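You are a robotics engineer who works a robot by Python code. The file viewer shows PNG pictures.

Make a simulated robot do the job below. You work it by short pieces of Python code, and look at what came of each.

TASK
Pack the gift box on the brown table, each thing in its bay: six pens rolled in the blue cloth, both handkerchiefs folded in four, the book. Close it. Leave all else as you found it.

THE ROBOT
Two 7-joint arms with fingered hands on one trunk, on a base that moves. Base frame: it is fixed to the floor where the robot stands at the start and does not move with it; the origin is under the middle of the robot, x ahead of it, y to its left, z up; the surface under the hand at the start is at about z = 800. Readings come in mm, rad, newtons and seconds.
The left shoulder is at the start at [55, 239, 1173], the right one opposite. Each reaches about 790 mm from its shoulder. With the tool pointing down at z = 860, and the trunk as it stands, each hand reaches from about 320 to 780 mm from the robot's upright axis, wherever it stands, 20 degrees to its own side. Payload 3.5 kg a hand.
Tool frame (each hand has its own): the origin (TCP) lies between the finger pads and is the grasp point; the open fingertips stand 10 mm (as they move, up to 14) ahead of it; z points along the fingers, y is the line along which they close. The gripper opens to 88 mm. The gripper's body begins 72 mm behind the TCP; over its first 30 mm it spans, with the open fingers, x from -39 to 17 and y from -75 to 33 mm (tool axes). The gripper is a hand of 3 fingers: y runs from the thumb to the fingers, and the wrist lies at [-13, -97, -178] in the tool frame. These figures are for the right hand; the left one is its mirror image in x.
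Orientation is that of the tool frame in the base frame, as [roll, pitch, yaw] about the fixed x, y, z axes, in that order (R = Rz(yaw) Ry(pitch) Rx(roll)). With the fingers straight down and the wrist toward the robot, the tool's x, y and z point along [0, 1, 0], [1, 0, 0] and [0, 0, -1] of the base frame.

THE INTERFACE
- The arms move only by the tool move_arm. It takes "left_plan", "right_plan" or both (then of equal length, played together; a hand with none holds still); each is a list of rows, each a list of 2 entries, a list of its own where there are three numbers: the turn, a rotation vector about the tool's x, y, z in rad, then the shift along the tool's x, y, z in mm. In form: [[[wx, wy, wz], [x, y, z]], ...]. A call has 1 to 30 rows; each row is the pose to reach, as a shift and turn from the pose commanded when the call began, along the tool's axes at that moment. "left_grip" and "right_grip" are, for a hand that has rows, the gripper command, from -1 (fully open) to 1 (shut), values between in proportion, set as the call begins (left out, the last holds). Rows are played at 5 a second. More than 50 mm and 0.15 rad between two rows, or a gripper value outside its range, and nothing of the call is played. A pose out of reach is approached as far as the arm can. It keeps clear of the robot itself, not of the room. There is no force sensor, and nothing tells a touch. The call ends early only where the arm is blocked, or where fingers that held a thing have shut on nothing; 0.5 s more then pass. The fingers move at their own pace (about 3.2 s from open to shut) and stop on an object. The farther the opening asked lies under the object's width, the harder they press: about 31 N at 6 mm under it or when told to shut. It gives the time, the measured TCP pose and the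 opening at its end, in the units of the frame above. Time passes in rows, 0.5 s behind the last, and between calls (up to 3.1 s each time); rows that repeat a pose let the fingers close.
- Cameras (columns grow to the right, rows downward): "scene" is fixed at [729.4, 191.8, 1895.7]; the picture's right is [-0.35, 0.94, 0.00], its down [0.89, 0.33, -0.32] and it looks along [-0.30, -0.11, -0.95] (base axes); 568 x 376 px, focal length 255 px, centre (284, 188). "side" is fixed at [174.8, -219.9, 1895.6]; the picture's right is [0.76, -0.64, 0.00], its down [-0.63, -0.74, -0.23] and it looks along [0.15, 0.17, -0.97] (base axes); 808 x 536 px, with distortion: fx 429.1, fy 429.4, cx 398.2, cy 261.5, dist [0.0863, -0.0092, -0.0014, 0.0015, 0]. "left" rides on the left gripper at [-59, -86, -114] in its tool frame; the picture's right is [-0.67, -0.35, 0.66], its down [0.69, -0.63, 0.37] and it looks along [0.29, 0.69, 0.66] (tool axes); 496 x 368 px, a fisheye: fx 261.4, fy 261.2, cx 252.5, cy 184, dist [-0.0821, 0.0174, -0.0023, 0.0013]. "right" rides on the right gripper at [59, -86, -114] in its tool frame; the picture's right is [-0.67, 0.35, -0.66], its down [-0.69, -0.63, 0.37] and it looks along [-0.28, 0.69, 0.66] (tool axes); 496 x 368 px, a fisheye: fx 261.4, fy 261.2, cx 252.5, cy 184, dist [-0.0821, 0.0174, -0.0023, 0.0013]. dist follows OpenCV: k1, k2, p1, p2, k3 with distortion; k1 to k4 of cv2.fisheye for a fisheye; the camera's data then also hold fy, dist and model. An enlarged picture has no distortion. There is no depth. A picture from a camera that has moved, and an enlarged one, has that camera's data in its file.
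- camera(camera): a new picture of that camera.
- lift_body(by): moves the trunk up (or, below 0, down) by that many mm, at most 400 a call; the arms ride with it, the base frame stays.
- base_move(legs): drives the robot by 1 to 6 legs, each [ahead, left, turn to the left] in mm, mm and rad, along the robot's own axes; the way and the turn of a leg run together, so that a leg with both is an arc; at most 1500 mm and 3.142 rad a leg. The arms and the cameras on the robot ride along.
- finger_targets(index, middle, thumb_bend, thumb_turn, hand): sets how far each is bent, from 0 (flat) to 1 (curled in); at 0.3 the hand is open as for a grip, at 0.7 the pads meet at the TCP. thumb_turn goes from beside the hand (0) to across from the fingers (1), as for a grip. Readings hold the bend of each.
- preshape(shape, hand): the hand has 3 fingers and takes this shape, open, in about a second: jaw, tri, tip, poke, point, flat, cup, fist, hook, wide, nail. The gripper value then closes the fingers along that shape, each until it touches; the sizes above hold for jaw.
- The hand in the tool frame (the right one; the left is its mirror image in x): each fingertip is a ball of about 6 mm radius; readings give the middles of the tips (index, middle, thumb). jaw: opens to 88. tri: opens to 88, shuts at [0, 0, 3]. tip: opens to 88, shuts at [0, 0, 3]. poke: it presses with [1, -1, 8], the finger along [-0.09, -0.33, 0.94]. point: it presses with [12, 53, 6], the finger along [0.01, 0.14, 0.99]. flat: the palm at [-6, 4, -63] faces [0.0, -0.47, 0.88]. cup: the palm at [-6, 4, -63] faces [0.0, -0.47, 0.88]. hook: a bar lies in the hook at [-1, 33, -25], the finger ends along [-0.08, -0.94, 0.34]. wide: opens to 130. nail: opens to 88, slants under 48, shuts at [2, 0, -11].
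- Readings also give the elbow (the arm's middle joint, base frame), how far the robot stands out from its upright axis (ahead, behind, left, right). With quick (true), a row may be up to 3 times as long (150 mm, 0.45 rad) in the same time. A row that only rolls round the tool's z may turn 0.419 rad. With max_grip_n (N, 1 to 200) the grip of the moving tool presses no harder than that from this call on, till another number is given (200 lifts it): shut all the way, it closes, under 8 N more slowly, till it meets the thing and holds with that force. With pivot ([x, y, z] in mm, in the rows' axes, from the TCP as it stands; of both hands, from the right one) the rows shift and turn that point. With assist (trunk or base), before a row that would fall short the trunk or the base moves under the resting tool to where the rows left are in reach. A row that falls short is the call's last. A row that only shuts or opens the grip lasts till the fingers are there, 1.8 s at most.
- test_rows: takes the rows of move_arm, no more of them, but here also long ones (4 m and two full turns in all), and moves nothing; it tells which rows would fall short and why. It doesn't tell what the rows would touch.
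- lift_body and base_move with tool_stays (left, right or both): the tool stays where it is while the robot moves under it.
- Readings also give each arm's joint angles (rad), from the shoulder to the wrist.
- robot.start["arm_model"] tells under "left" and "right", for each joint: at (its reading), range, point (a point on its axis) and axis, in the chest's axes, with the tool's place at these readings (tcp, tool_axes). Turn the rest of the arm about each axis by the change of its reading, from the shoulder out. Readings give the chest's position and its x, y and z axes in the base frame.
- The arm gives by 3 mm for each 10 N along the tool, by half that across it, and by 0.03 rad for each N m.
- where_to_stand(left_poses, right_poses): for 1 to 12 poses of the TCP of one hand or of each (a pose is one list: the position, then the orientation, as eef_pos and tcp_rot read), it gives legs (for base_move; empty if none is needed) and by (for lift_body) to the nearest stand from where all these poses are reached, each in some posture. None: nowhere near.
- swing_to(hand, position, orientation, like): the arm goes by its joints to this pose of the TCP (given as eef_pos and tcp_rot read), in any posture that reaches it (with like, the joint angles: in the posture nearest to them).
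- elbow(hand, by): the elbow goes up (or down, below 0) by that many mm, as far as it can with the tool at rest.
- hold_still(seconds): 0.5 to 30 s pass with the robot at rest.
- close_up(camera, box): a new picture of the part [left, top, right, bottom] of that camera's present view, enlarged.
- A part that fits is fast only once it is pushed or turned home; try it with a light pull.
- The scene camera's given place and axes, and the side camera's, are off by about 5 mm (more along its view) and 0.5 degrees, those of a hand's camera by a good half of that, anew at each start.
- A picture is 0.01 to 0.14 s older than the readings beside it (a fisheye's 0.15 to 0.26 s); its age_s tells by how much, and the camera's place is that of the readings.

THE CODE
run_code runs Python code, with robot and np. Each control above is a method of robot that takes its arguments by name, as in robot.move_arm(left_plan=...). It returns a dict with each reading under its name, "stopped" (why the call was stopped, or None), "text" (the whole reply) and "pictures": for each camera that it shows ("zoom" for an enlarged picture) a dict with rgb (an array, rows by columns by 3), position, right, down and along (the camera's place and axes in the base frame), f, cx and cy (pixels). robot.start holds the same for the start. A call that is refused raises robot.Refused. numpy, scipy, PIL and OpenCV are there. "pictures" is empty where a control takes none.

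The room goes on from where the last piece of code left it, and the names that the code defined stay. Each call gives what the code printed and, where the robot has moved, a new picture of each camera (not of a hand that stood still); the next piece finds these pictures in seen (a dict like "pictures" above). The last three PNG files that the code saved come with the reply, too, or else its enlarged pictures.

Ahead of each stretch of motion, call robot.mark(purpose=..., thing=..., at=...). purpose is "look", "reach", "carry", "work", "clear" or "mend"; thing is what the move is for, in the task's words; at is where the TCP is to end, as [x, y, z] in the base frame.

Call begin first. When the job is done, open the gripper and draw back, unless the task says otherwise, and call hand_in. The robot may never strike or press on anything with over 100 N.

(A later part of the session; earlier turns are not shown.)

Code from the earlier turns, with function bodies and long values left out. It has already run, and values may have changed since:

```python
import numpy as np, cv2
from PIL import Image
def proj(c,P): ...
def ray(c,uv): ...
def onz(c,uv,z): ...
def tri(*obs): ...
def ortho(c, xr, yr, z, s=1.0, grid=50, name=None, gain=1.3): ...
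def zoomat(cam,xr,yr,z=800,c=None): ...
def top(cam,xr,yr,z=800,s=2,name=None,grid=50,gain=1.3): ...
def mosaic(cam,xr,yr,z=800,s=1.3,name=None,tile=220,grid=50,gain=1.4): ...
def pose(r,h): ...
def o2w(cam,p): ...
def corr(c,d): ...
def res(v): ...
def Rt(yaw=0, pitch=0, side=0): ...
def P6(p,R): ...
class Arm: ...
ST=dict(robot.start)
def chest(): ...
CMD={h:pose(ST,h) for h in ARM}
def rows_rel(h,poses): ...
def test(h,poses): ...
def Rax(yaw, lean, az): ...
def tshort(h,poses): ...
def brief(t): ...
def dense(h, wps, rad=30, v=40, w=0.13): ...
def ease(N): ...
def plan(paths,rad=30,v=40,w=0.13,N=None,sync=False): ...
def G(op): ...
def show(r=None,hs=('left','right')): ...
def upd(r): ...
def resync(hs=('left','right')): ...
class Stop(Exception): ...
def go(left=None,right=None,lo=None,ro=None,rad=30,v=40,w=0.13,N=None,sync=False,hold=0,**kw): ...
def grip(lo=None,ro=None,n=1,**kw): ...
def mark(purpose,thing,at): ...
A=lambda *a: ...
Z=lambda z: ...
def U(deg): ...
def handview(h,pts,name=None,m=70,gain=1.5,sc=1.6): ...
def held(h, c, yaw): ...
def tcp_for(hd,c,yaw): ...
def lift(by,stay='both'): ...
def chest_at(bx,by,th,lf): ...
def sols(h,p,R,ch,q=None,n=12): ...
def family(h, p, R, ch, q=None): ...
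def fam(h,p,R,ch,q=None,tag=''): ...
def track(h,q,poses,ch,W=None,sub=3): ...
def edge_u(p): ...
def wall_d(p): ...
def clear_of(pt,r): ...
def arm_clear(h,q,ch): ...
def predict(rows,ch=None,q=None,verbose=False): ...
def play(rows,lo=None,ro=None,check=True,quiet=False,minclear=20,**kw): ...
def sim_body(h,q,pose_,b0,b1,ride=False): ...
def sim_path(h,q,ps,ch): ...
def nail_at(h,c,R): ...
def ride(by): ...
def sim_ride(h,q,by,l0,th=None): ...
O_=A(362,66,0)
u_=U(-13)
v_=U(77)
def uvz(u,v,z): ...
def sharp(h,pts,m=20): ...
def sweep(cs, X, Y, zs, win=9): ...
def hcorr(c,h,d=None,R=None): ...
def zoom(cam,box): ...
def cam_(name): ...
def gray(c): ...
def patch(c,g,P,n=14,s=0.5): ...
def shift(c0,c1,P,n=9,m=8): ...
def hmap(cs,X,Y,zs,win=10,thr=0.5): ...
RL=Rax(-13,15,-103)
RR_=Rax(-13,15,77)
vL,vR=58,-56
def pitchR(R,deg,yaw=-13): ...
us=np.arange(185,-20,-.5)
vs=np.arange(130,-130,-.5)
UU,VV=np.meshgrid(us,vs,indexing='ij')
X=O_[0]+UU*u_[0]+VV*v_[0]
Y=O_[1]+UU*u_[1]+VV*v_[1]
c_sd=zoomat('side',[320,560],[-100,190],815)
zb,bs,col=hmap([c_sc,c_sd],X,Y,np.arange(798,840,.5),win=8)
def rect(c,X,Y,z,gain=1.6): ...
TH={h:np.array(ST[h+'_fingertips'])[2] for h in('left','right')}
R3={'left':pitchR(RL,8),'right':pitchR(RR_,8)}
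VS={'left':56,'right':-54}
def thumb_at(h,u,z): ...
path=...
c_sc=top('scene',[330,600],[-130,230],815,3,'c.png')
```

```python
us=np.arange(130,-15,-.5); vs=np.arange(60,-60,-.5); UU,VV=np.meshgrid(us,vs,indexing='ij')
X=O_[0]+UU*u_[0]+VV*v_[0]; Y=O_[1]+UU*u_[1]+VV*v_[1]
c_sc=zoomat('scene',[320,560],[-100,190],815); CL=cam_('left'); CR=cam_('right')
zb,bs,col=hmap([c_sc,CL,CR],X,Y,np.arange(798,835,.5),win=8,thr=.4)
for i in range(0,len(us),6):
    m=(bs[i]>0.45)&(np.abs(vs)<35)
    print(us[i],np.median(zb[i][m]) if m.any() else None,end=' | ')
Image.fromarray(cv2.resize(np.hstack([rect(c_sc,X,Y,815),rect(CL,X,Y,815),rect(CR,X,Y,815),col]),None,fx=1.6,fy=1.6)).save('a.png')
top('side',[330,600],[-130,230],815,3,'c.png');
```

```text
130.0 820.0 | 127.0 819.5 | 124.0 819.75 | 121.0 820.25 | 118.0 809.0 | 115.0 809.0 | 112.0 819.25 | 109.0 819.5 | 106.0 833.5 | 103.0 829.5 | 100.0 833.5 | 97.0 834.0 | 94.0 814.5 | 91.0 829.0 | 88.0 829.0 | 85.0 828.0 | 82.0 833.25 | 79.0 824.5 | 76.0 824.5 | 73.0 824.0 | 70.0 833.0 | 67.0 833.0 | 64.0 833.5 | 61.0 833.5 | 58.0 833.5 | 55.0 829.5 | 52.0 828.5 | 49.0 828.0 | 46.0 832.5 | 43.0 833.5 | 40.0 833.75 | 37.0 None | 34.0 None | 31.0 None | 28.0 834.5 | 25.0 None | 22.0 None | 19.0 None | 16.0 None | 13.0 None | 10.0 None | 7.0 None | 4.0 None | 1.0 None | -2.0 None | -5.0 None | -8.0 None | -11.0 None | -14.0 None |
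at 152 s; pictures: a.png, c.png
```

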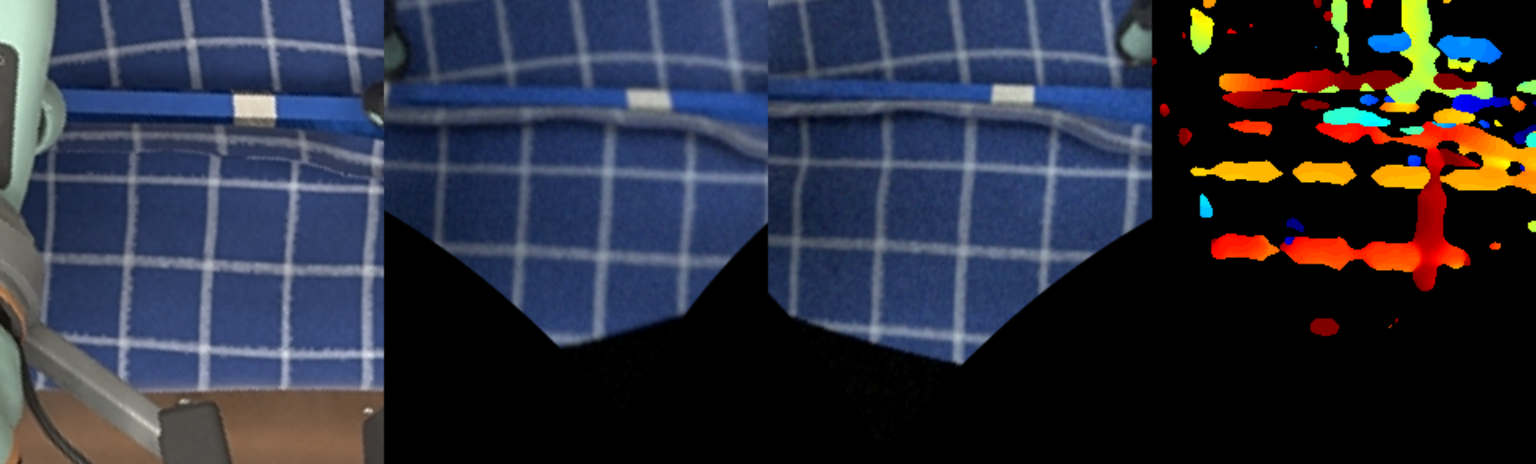

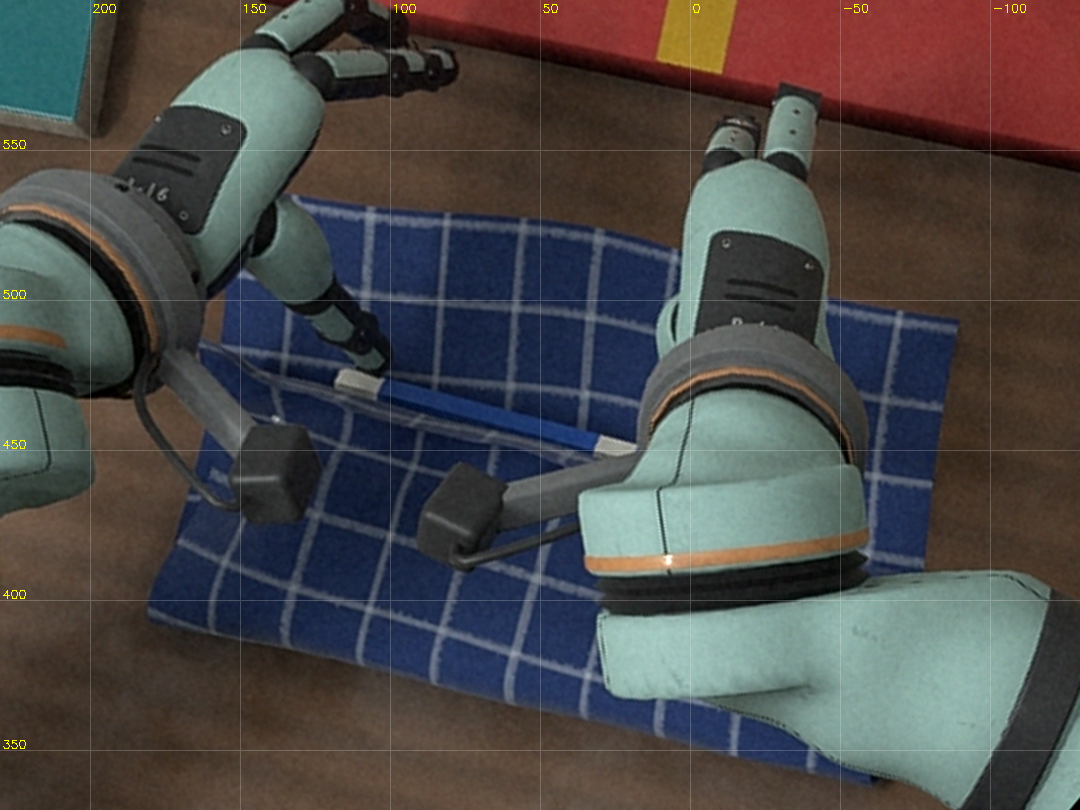

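```python
mark('mend','blue cloth: ends of the inner flap',uvz(95,120,870))
go(left=[(uvz(100,125,872),Rax(-13,8,-103))],right=[(uvz(90,-122,872),Rax(-13,8,77))],lo=34,ro=34,N=9)
us=np.arange(185,-15,-.4); vs=np.arange(135,-135,-.4); UU,VV=np.meshgrid(us,vs,indexing='ij')
X=O_[0]+UU*u_[0]+VV*v_[0]; Y=O_[1]+UU*u_[1]+VV*v_[1]
c_sc=zoomat('scene',[320,560],[-100,190],815); c_sd=zoomat('side',[320,560],[-100,190],815)
def uvgrid(im,us,vs,step=20):
    im=im.copy(); ov=im.copy()
    for u in range(-200,300,step):
        if us.min()<u<us.max(): r=int(np.abs(us-u).argmin()); cv2.line(ov,(0,r),(im.shape[1],r),(255,255,0),1); cv2.putText(im,str(u),(2,r-2),0,0.4,(255,255,0),1)
    for v in range(-200,300,step):
        if vs.min()<v<vs.max(): r=int(np.abs(vs-v).argmin()); cv2.line(ov,(r,0),(r,im.shape[0]),(255,255,0),1); cv2.putText(im,str(v),(r+2,10),0,0.4,(255,255,0),1)
    return cv2.addWeighted(im,.85,ov,.15,0)
Image.fromarray(np.hstack([uvgrid(rect(c,X,Y,812),us,vs) for c in(c_sc,c_sd)])).save('a.png')
zb,bs,col=hmap([c_sc,c_sd],X,Y,np.arange(798,840,.5),win=9)
for i in range(0,len(us),8):
    m=(bs[i]>0.6)&(np.abs(vs-10)<50)
    print(round(us[i]),np.median(zb[i][m]) if m.any() else None,end=' | ')
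a=handview('left',[uvz(80,90,812)],'b.png',m=220,gain=1.8); b=handview('right',[uvz(70,-90,812)],'c.png',m=220,gain=1.8)
```

```text
left p [487.6 165.8 871. ] err [ 0.   0.5 -1. ] rot 0.007 open 33.1 elbow [212.0, 437.0, 1004.0] q [0.6, 0.87, -0.62, 2.0, 1.07, -1.41, 1.18] 
    tips [[508.4, 155.0, 868.6], [511.8, 168.3, 865.3], [465.3, 170.0, 868.6]]
right p [422.4 -73.2 872. ] err [ 0.2 -0.1  0. ] rot 0.004 open 34.3 elbow [202.0, -321.1, 923.0] q [0.56, 0.39, -0.74, 2.14, 0.85, -2.22, 2.01] 
    tips [[445.4, -73.2, 869.7], [443.0, -86.1, 868.1], [399.2, -67.8, 869.8]]
t 154.2 stopped None chest [5.3, 0.3, 1176.7]
185 None | 182 None | 179 None | 175 None | 172 None | 169 801.5 | 166 801.5 | 163 801.5 | 159 801.5 | 156 801.5 | 153 801.5 | 150 801.5 | 147 801.5 | 143 801.5 | 140 801.0 | 137 801.0 | 134 801.0 | 131 801.5 | 127 801.5 | 124 801.5 | 121 801.5 | 118 801.5 | 115 801.0 | 111 801.0 | 108 801.0 | 105 825.25 | 102 811.0 | 99 812.0 | 95 815.0 | 92 814.5 | 89 822.0 | 86 817.75 | 83 821.0 | 79 815.5 | 76 814.5 | 73 814.5 | 70 815.0 | 67 816.5 | 63 817.0 | 60 817.5 | 57 817.0 | 54 816.5 | 51 816.0 | 47 816.0 | 44 816.0 | 41 816.5 | 38 816.5 | 35 816.5 | 31 816.0 | 28 816.0 | 25 816.0 | 22 815.5 | 19 816.0 | 15 816.5 | 12 816.0 | 9 811.5 | 6 808.5 | 3 None | -1 None | -4 None | -7 None | -10 None | -13 None |
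at 154 s; pictures: scene, right, left, side, a.png, b.png, c.png
```

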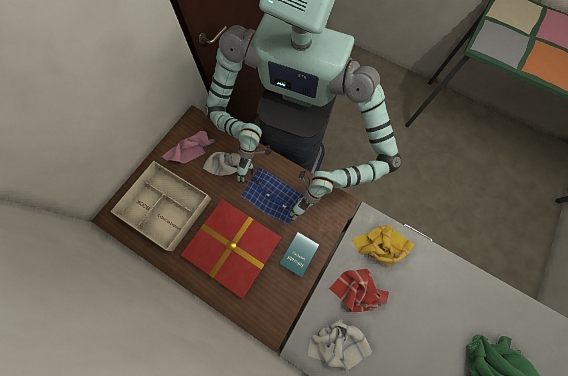

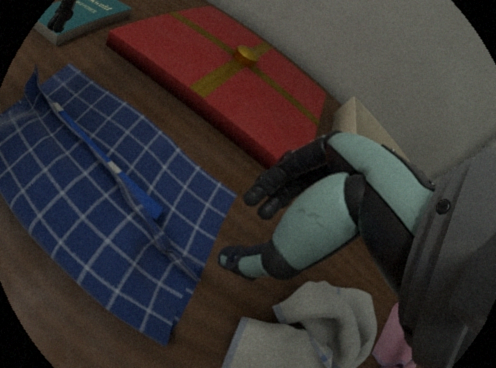

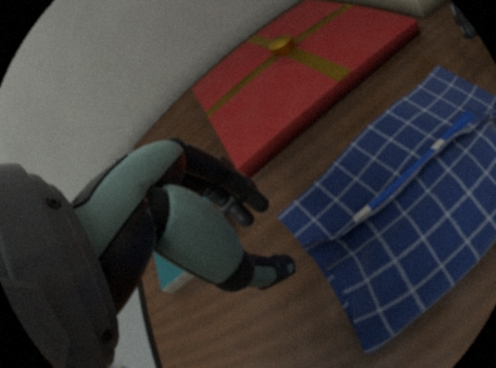

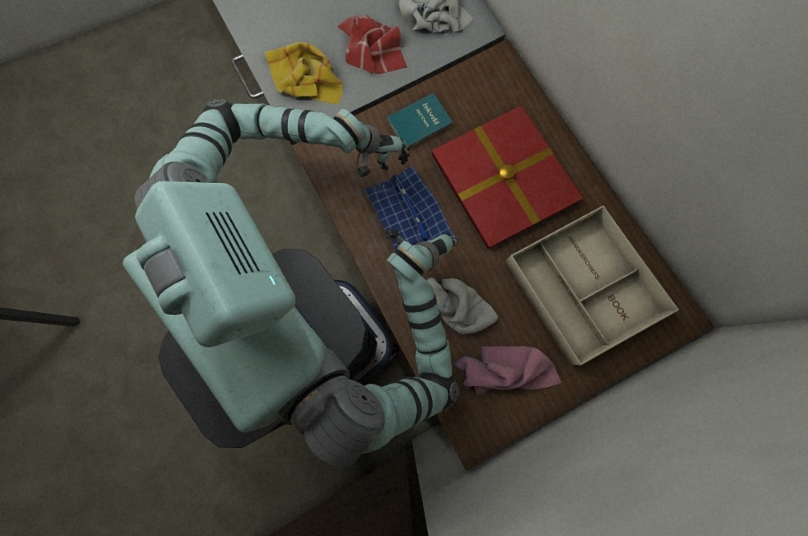

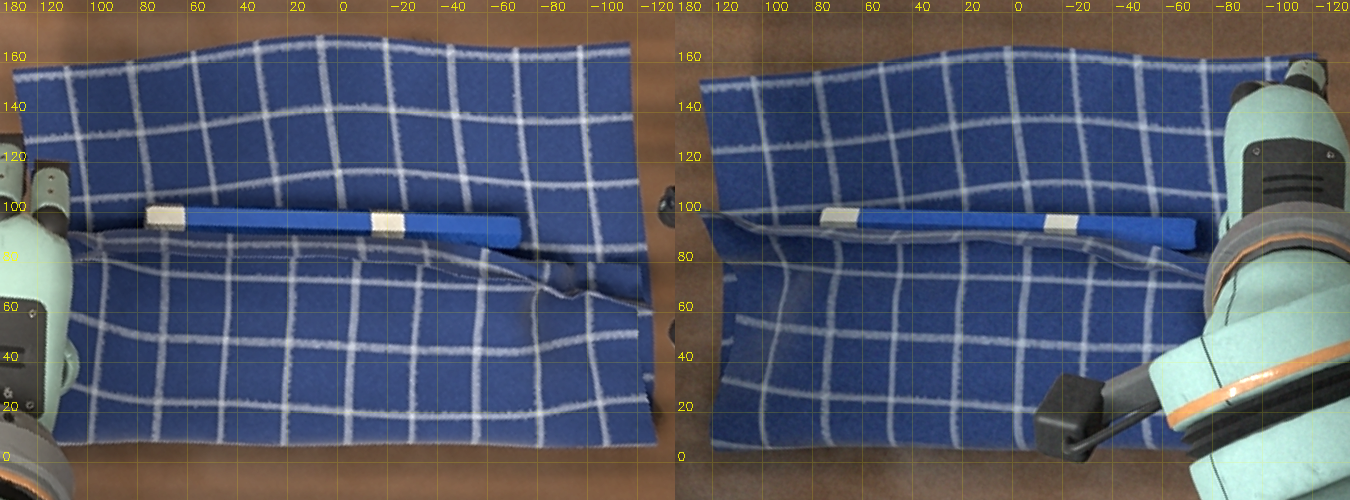

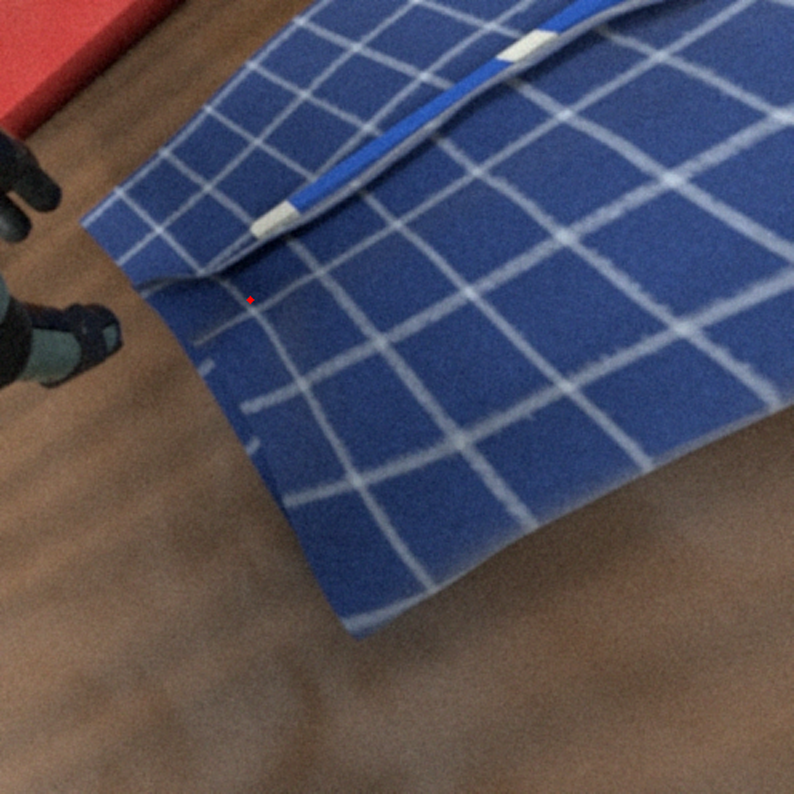

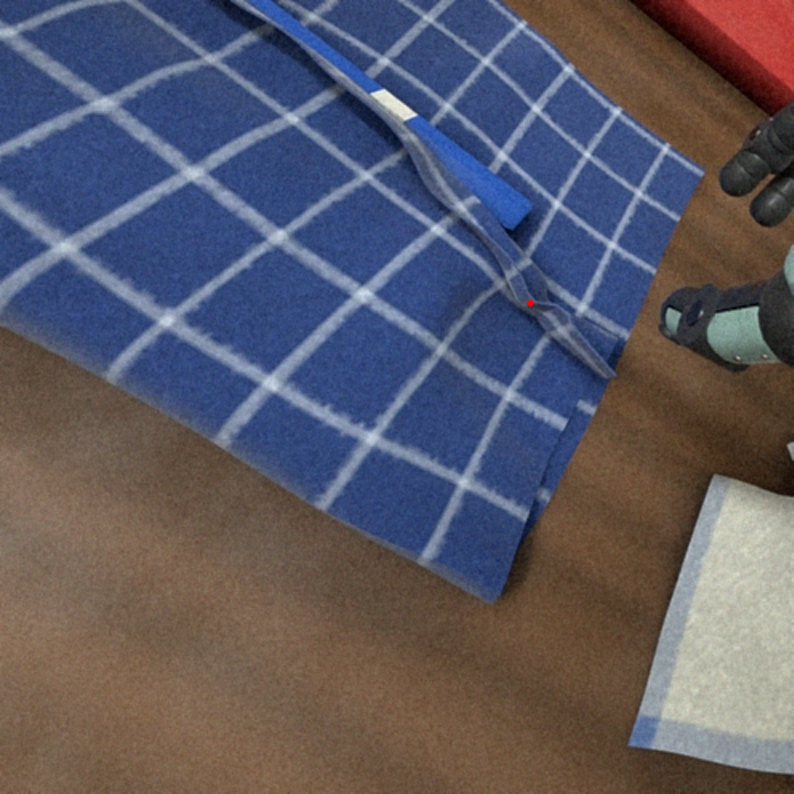

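```python
def touvz(p): d=np.array(p)-O_; return np.round([d@u_,d@v_,p[2]],1)
def opx(c,col,row,z=812): return proj(c,uvz(us[0]+(us[1]-us[0])*row,vs[0]+(vs[1]-vs[0])*col,z))
for nm,obs in[('L corner',[(c_sd,opx(c_sd,26,212)),(a,(140/1.6,292/1.6))]),('L 1',[(c_sd,opx(c_sd,80,226)),(a,(212/1.6,274/1.6)),(c_sc,opx(c_sc,97,252))]),
   ('R corner',[(c_sc,opx(c_sc,652,307)),(b,(612/1.6,376/1.6))]),('R 1',[(c_sc,opx(c_sc,590,294)),(b,(562/1.6,338/1.6))]),('R foot',[(c_sc,opx(c_sc,640,265)),(b,(626/1.6,340/1.6))])]:
    p,e=tri(*obs); print(nm,touvz(p),e)
```

```text
L corner [ 96.2 116.6 829.2] [0.9, 0.9]
L 1 [ 88.8  96.2 827.5] [2.7, 2.8, 2.0]
R corner [  63.8 -123.3  818.4] [0.6, 0.6]
R 1 [  67.1 -103.1  810.1] [1.6, 1.6]
R foot [  78.6 -122.3  810.3] [0.8, 0.8]
at 154 s; pictures: none, as the robot has not moved
```

```python
R0_=Rt(-13)
mark('mend','blue cloth: open the inner flap',uvz(86,103,820))
go(left=[(uvz(87,103,845),R0_,15),(uvz(87,103,820),None,8)],right=[(uvz(71,-106,845),R0_,15),(uvz(71,-106,814.5),None,8)])
grip(lo=0,ro=0,max_grip_n=12)
go(left=[(uvz(75,102,850),None,10),(uvz(50,102,875),None,10)],right=[(uvz(62,-105,842),None,10),(uvz(42,-105,865),None,10)],sync=True)
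top('scene',[300,600],[-130,230],815,3,'c.png')
a=handview('left',[CMD['left'][0]],'a.png',m=300,gain=1.8); b=handview('right',[CMD['right'][0]],'b.png',m=300,gain=1.8)
```

```text
left p [469.9 147.7 818.6] err [-0.   0.9 -1.4] rot 0.002 open 33.1 elbow [207.0, 412.0, 975.0] q [0.57, 0.75, -0.75, 1.98, 0.83, -1.49, 1.26] 
    tips [[490.8, 137.5, 815.4], [494.3, 151.1, 814.0], [447.6, 152.1, 816.2]]
right p [407.5 -53.1 814.6] err [0.2 0.2 0.1] rot 0.002 open 34.3 elbow [200.0, -299.0, 916.1] q [0.57, 0.32, -0.92, 1.98, 0.72, -2.22, 2.06] 
    tips [[430.4, -53.5, 811.5], [428.0, -66.5, 811.8], [384.3, -48.0, 812.5]]
t 156.1 stopped None chest [5.0, 0.3, 1177.1]
left p [469.8 147.7 818.7] err [-0.1  0.9 -1.3] rot 0.0 open 0.0 elbow [207.0, 412.0, 975.0] q [0.57, 0.75, -0.75, 1.98, 0.83, -1.49, 1.26] 
    tips [[472.8, 142.1, 814.3], [468.4, 157.5, 815.7], [465.4, 149.9, 815.4]]
right p [407.4 -53.3 814.7] err [ 0.1 -0.   0.2] rot 0.002 open 0.0 elbow [200.0, -299.0, 916.1] q [0.57, 0.32, -0.92, 1.98, 0.72, -2.22, 2.06] 
    tips [[408.0, -47.4, 813.0], [403.2, -60.5, 812.2], [399.7, -51.6, 811.9]]
t 158.8 stopped None chest [4.9, 0.3, 1177.1]
left p [433.5 155.  873.7] err [-0.2  0.9 -1.3] rot 0.0 open 0.0 elbow [202.0, 433.0, 992.0] q [0.56, 0.84, -0.68, 2.22, 0.99, -1.7, 1.4] 
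    tips [[434.7, 147.4, 870.0], [433.1, 164.0, 870.4], [431.4, 155.8, 871.0]]
right p [379.1 -45.4 865.6] err [-0.2  0.4  0.6] rot 0.003 open 0.0 elbow [173.0, -260.0, 897.0] q [0.48, 0.17, -0.81, 2.13, 0.81, -2.57, 2.09] 
    tips [[379.0, -37.7, 863.7], [375.0, -52.6, 863.1], [371.4, -43.7, 862.8]]
t 161.3 stopped None chest [4.6, 0.5, 1177.5]
at 161 s; pictures: scene, right, left, side, c.png, a.png, b.png
```

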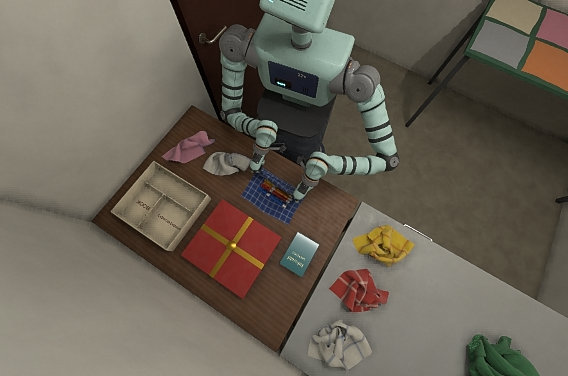

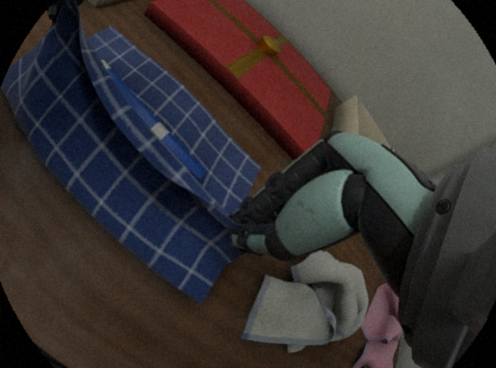

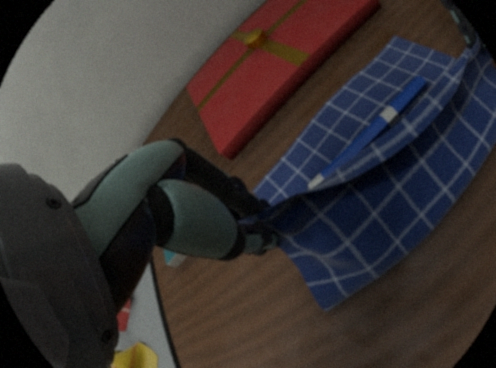

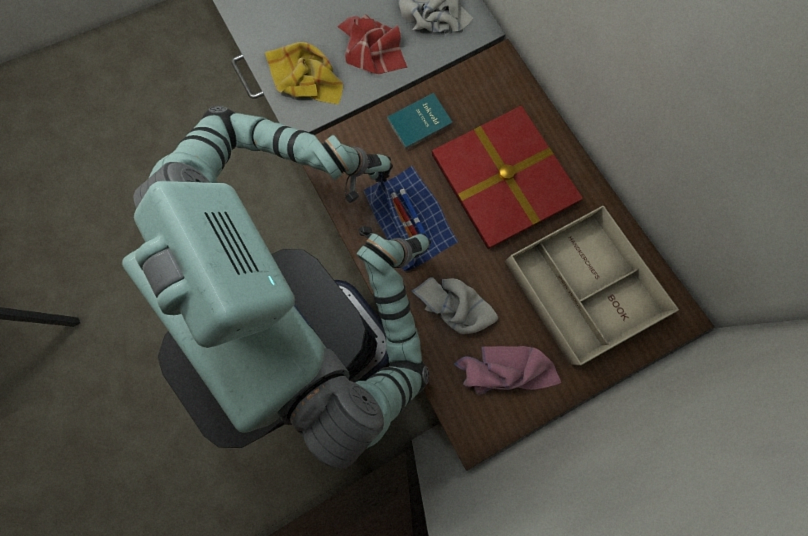

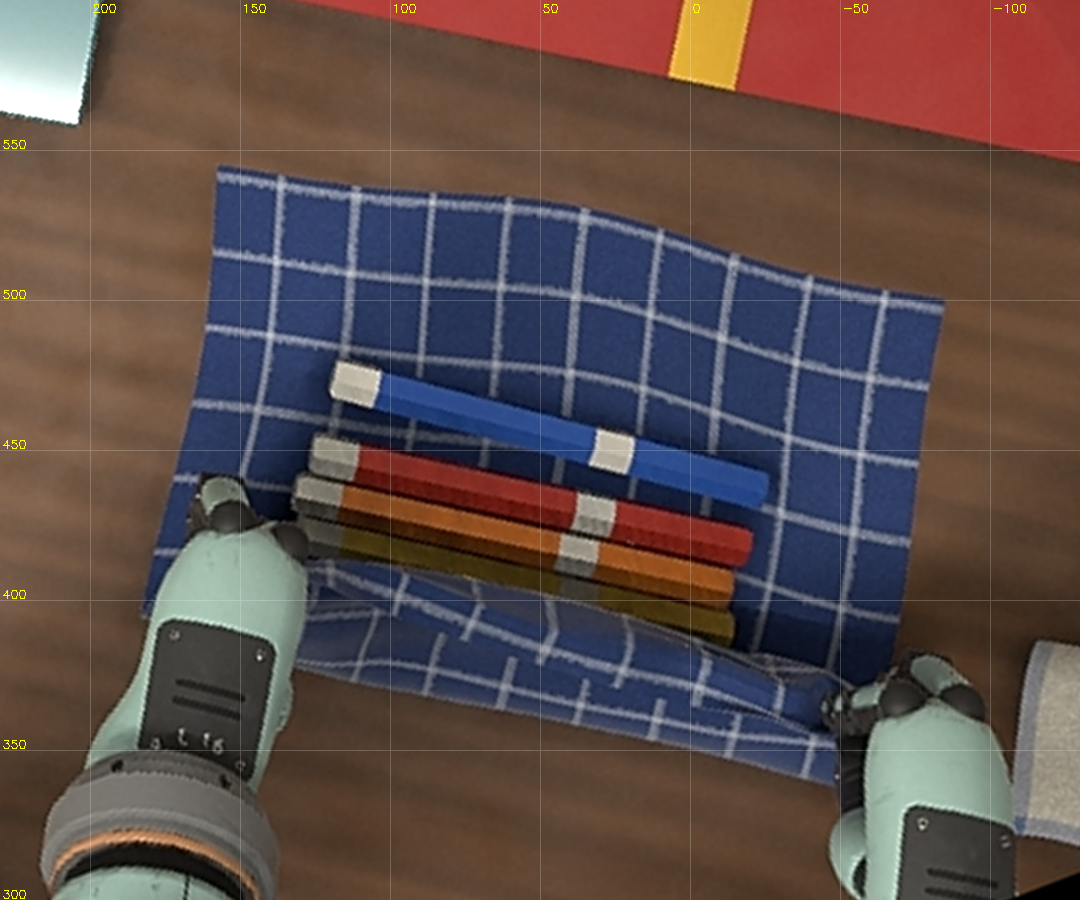

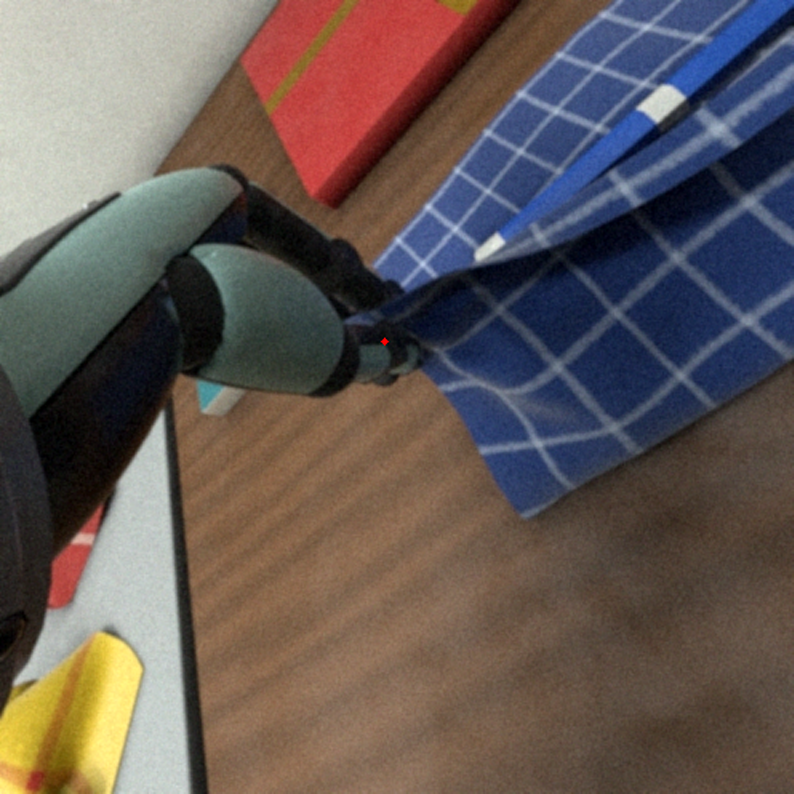

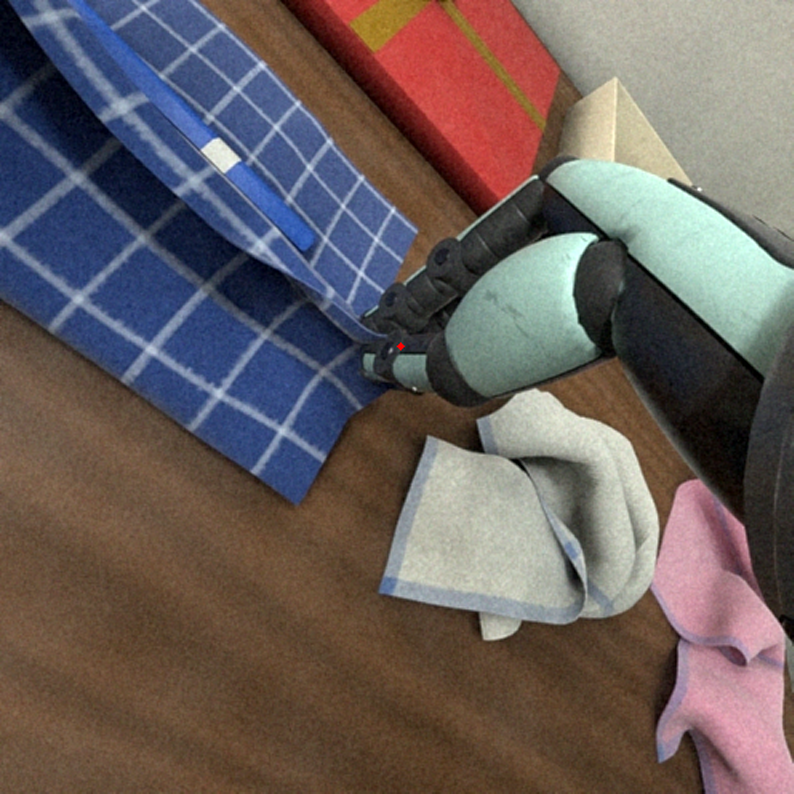

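```python
mark('work','blue cloth: sling the near pens onto the others',uvz(25,102,918))
go(left=[(uvz(28,102,893),None,10),(uvz(26,102,918),None,6)],right=[(uvz(24,-105,882),None,10),(uvz(22,-105,907),None,6)],sync=True)
def look2(ur=(-30,130),vr=(-120,120),z=812,name='c.png',s=0.35):
    global us,vs,c_sc,c_sd
    us=np.arange(ur[1],ur[0],-s); vs=np.arange(vr[1],vr[0],-s); UU,VV=np.meshgrid(us,vs,indexing='ij')
    X=O_[0]+UU*u_[0]+VV*v_[0]; Y=O_[1]+UU*u_[1]+VV*v_[1]
    c_sc=zoomat('scene',[X.min(),X.max()],[Y.min(),Y.max()],z); c_sd=zoomat('side',[X.min(),X.max()],[Y.min(),Y.max()],z)
    Image.fromarray(np.hstack([uvgrid(rect(c,X,Y,z),us,vs) for c in(c_sc,c_sd)])).save(name)
look2()
```

```text
left p [410.6 160.3 917. ] err [ 0.3  0.8 -1. ] rot 0.002 open 0.0 elbow [207.0, 446.0, 1012.0] q [0.6, 0.91, -0.63, 2.37, 1.16, -1.87, 1.53] 
    tips [[411.8, 152.7, 913.3], [410.2, 169.3, 913.7], [408.5, 161.1, 914.3]]
right p [360.3 -41.  907. ] err [0.5 0.3 0. ] rot 0.002 open 0.0 elbow [141.0, -203.0, 887.0] q [0.38, -0.04, -0.73, 2.22, 0.8, -2.83, 2.03] 
    tips [[360.2, -33.3, 905.1], [356.1, -48.2, 904.5], [352.6, -39.3, 904.2]]
t 163.5 stopped None chest [4.6, 0.6, 1177.5]
at 164 s; pictures: scene, right, left, side, c.png
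```

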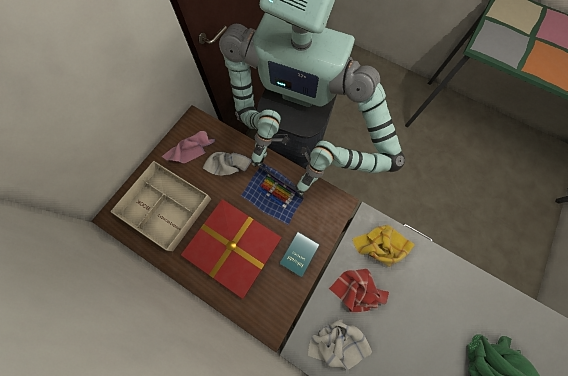

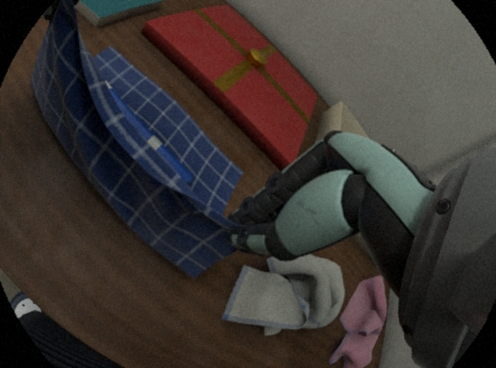

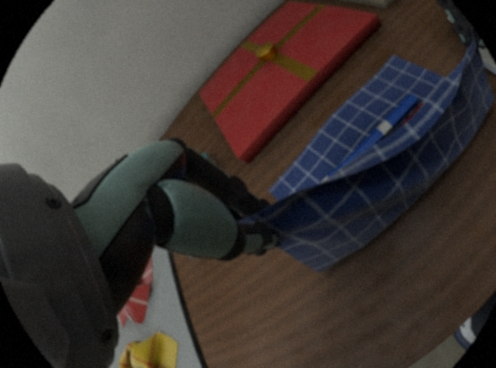

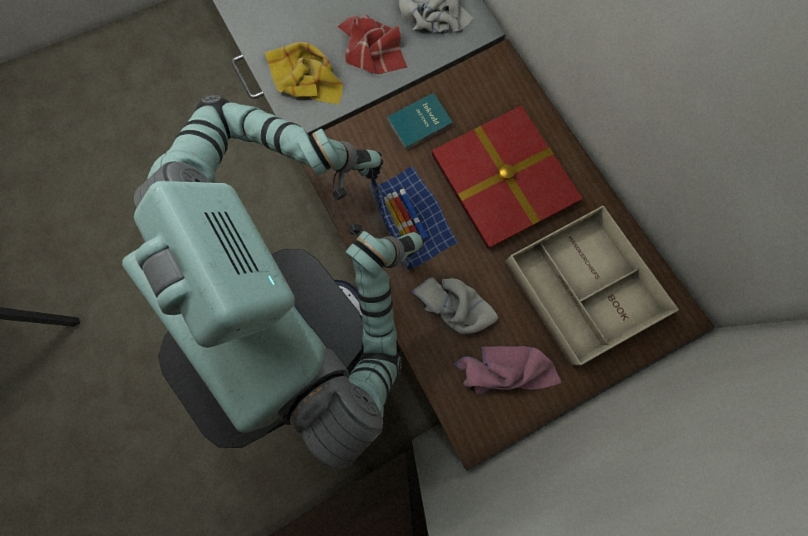

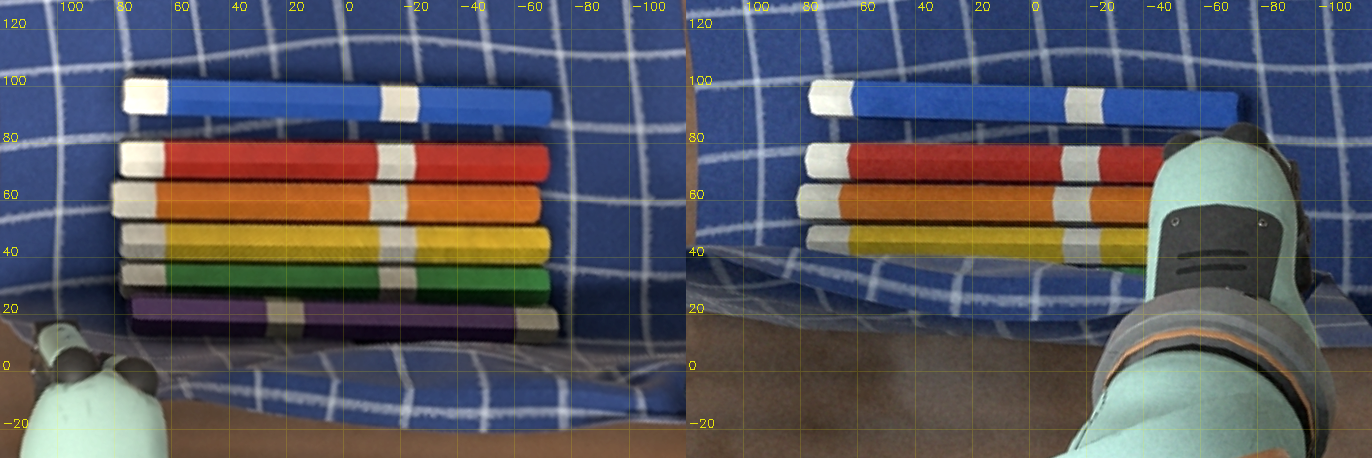

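```python
R1_=Rt(-13,14)
go(left=[(uvz(26,103,931),R1_,5)],right=[(uvz(23,-106,922),R1_,5)],sync=True,w=0.08)
look2()
```

```text
left p [411.  161.3 930.1] err [ 0.5  0.8 -0.9] rot 0.002 open 0.0 elbow [171.0, 458.0, 998.0] q [0.45, 0.92, -0.61, 2.48, 0.79, -1.68, 1.47] 
    tips [[413.0, 153.5, 927.2], [411.5, 170.1, 926.3], [410.8, 161.1, 927.4]]
right p [360.2 -42.3 922.2] err [-0.4  0.2  0.2] rot 0.002 open 0.0 elbow [161.9, -241.0, 892.1] q [0.46, 0.11, -0.94, 2.29, 0.6, -2.74, 2.13] 
    tips [[359.7, -35.3, 919.6], [356.7, -49.7, 919.2], [353.4, -41.1, 916.6]]
t 165.0 stopped None chest [4.6, 0.5, 1177.5]
at 165 s; pictures: scene, right, left, side, c.png
```

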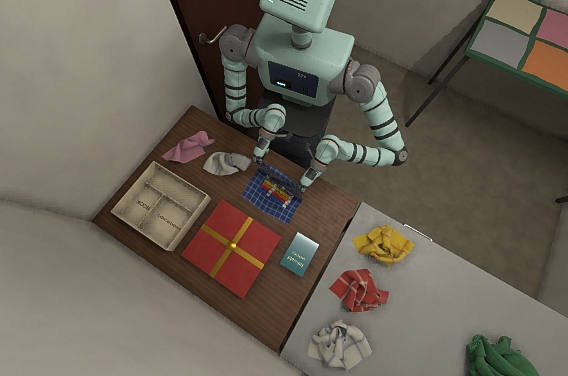

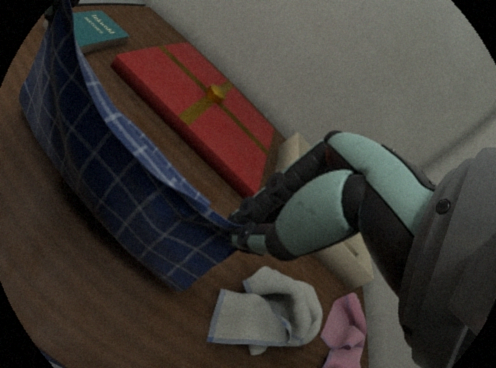

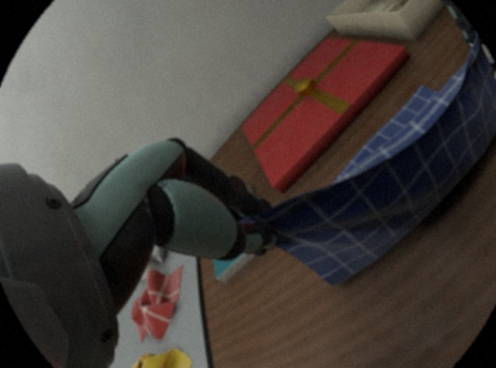

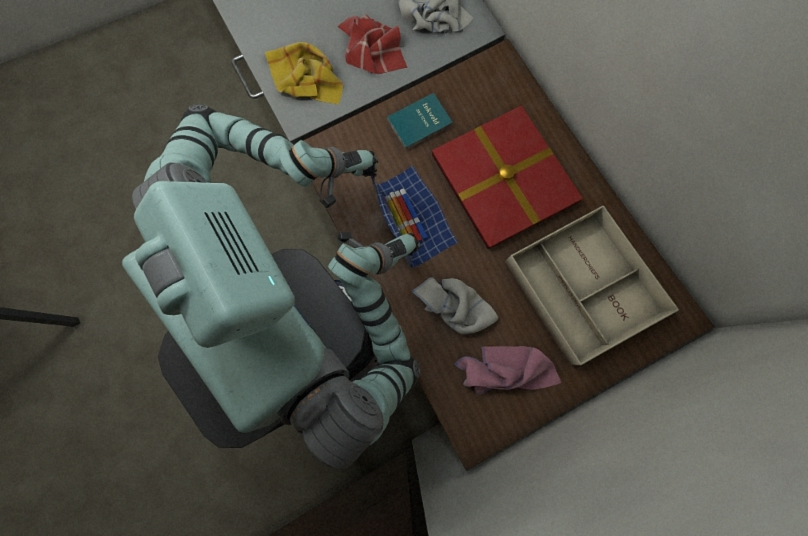

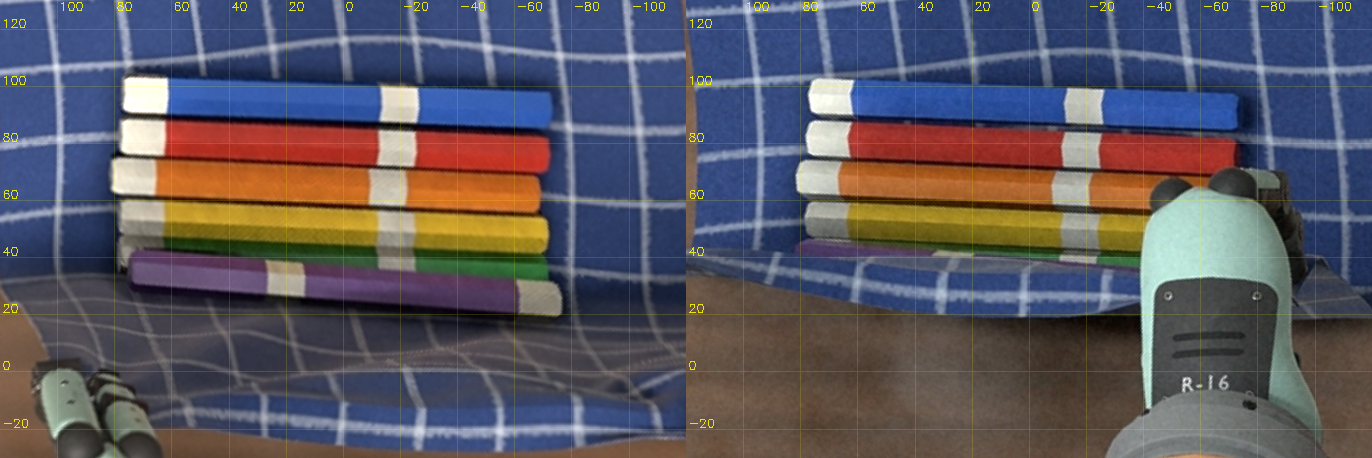

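```python
go(left=[(uvz(38,103,945),None,4)],right=[(uvz(38,-106,938),None,4)],sync=True)
look2(ur=(-10,150))
```

```text
left p [422.5 158.9 943.9] err [ 0.3  1.1 -1.1] rot 0.004 open 0.0 elbow [186.0, 453.0, 1003.0] q [0.5, 0.92, -0.59, 2.46, 0.87, -1.72, 1.48] 
    tips [[424.5, 151.2, 941.0], [423.0, 167.7, 940.1], [422.3, 158.7, 941.2]]
right p [375.1 -45.1 938. ] err [-0.1  0.7  0. ] rot 0.003 open 0.0 elbow [171.0, -232.0, 896.0] q [0.48, 0.08, -0.86, 2.28, 0.63, -2.75, 2.07] 
    tips [[374.6, -38.1, 935.4], [371.6, -52.5, 935.0], [368.2, -43.9, 932.4]]
t 167.0 stopped None chest [4.7, 0.5, 1177.5]
at 167 s; pictures: scene, right, left, side, c.png
```

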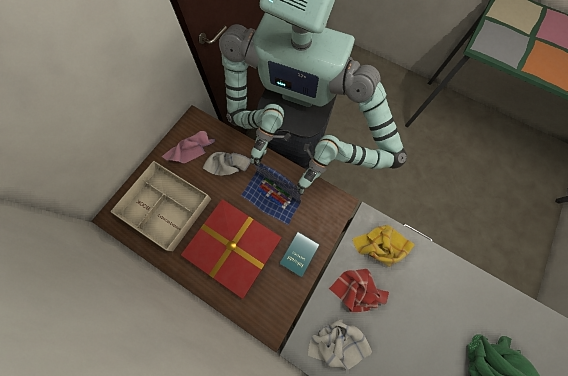

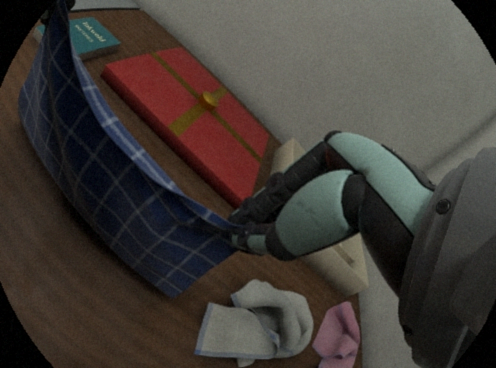

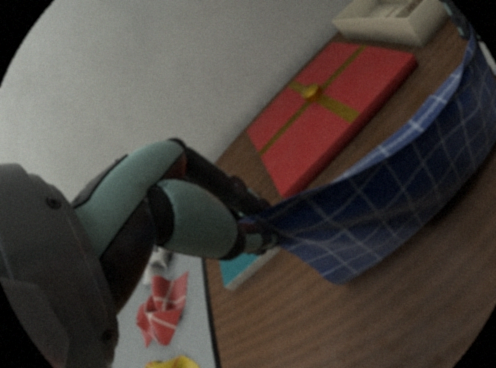

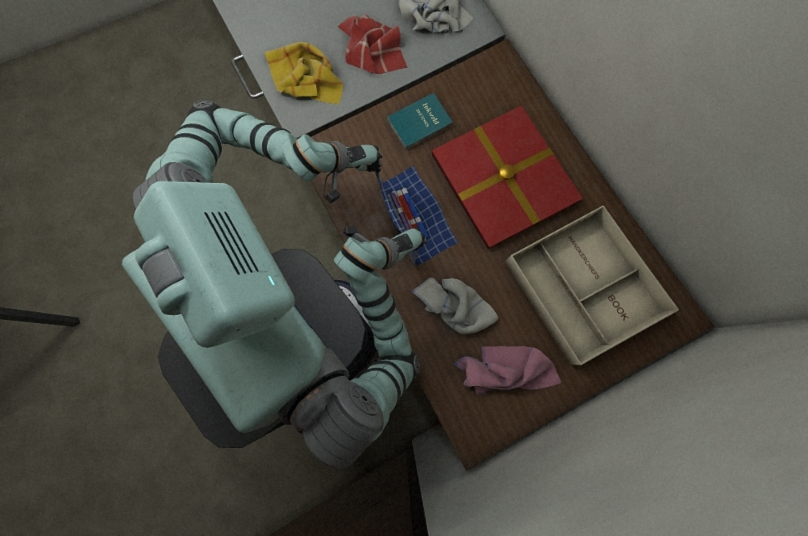

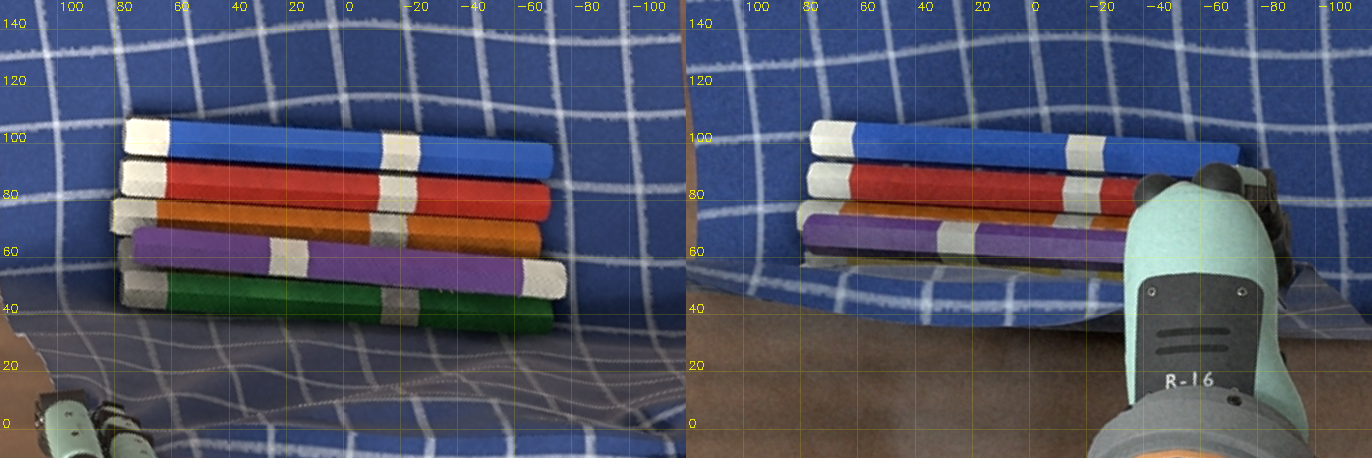

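```python
go(left=[(uvz(48,103,955),None,4)],right=[(uvz(48,-106,951),None,4)],sync=True)
look2(ur=(-10,150))
```

```text
left p [432.2 156.4 953.9] err [ 0.3  0.8 -1.1] rot 0.004 open 0.0 elbow [197.0, 449.0, 1007.0] q [0.55, 0.91, -0.58, 2.44, 0.92, -1.74, 1.48] 
    tips [[434.2, 148.7, 951.0], [432.7, 165.2, 950.1], [432.0, 156.2, 951.2]]
right p [384.5 -47.4 951.1] err [-0.4  0.7  0.1] rot 0.003 open 0.0 elbow [173.0, -219.0, 897.0] q [0.49, 0.04, -0.8, 2.28, 0.61, -2.74, 1.98] 
    tips [[384.0, -40.4, 948.5], [381.0, -54.8, 948.1], [377.6, -46.2, 945.5]]
t 168.9 stopped None chest [4.8, 0.5, 1177.1]
at 169 s; pictures: scene, right, left, side, c.png
```

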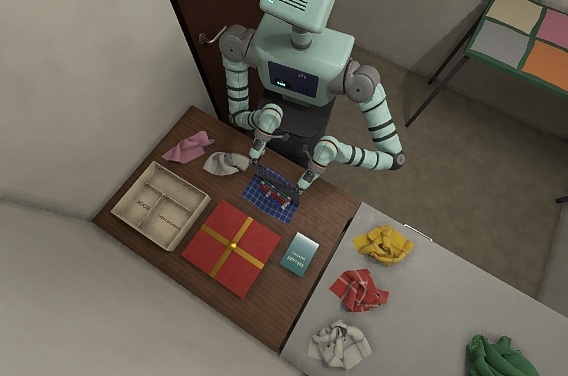

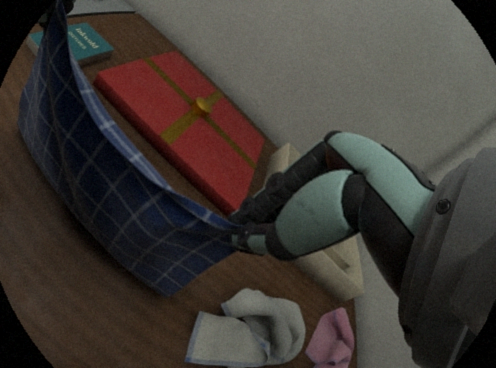

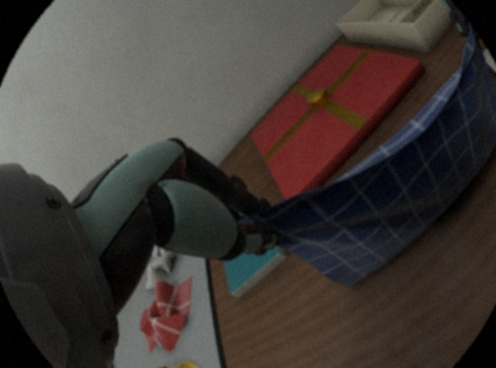

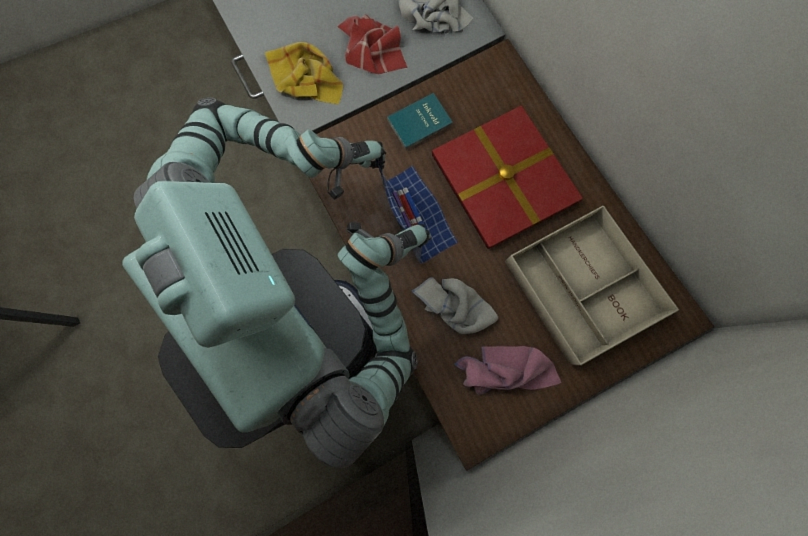

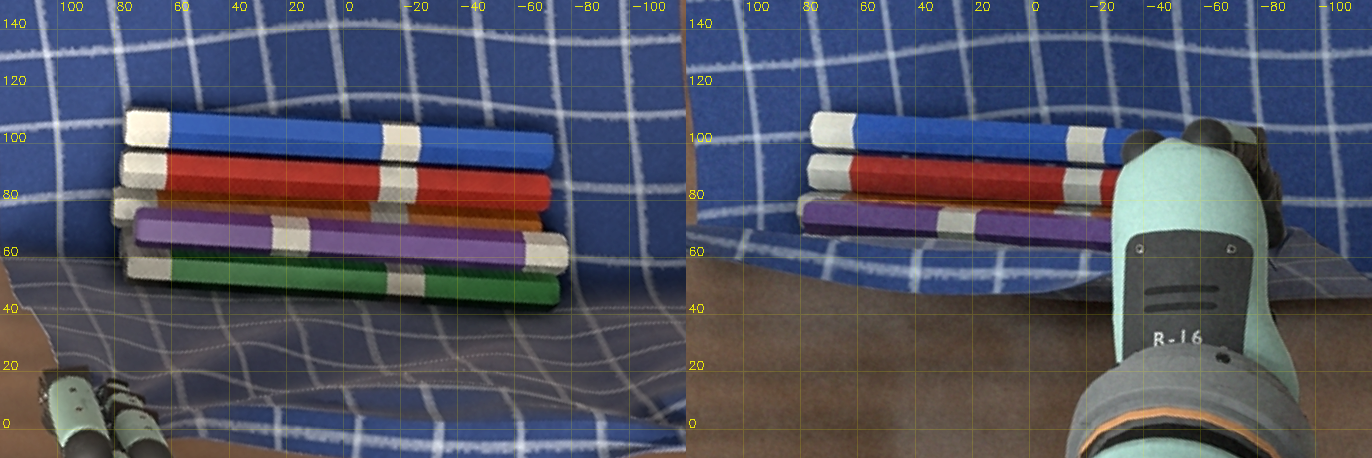

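```python
go(left=[(uvz(64,103,962),None,4)],right=[(uvz(64,-106,958),None,4)],sync=True)
look2(ur=(10,170))
```

```text
left p [448.  153.  960.6] err [ 0.5  1.  -1.4] rot 0.004 open 0.0 elbow [210.0, 443.0, 1010.0] q [0.6, 0.89, -0.57, 2.39, 0.94, -1.74, 1.46] 
    tips [[450.0, 145.3, 957.7], [448.5, 161.8, 956.8], [447.8, 152.8, 957.9]]
right p [399.9 -50.9 958. ] err [-0.6  0.8  0. ] rot 0.003 open 0.0 elbow [184.0, -220.0, 902.0] q [0.53, 0.04, -0.75, 2.26, 0.64, -2.72, 1.95] 
    tips [[399.4, -43.9, 955.4], [396.4, -58.3, 955.0], [393.0, -49.7, 952.4]]
t 173.0 stopped None chest [4.9, 0.5, 1177.1]
at 174 s; pictures: scene, right, left, side, c.png
```

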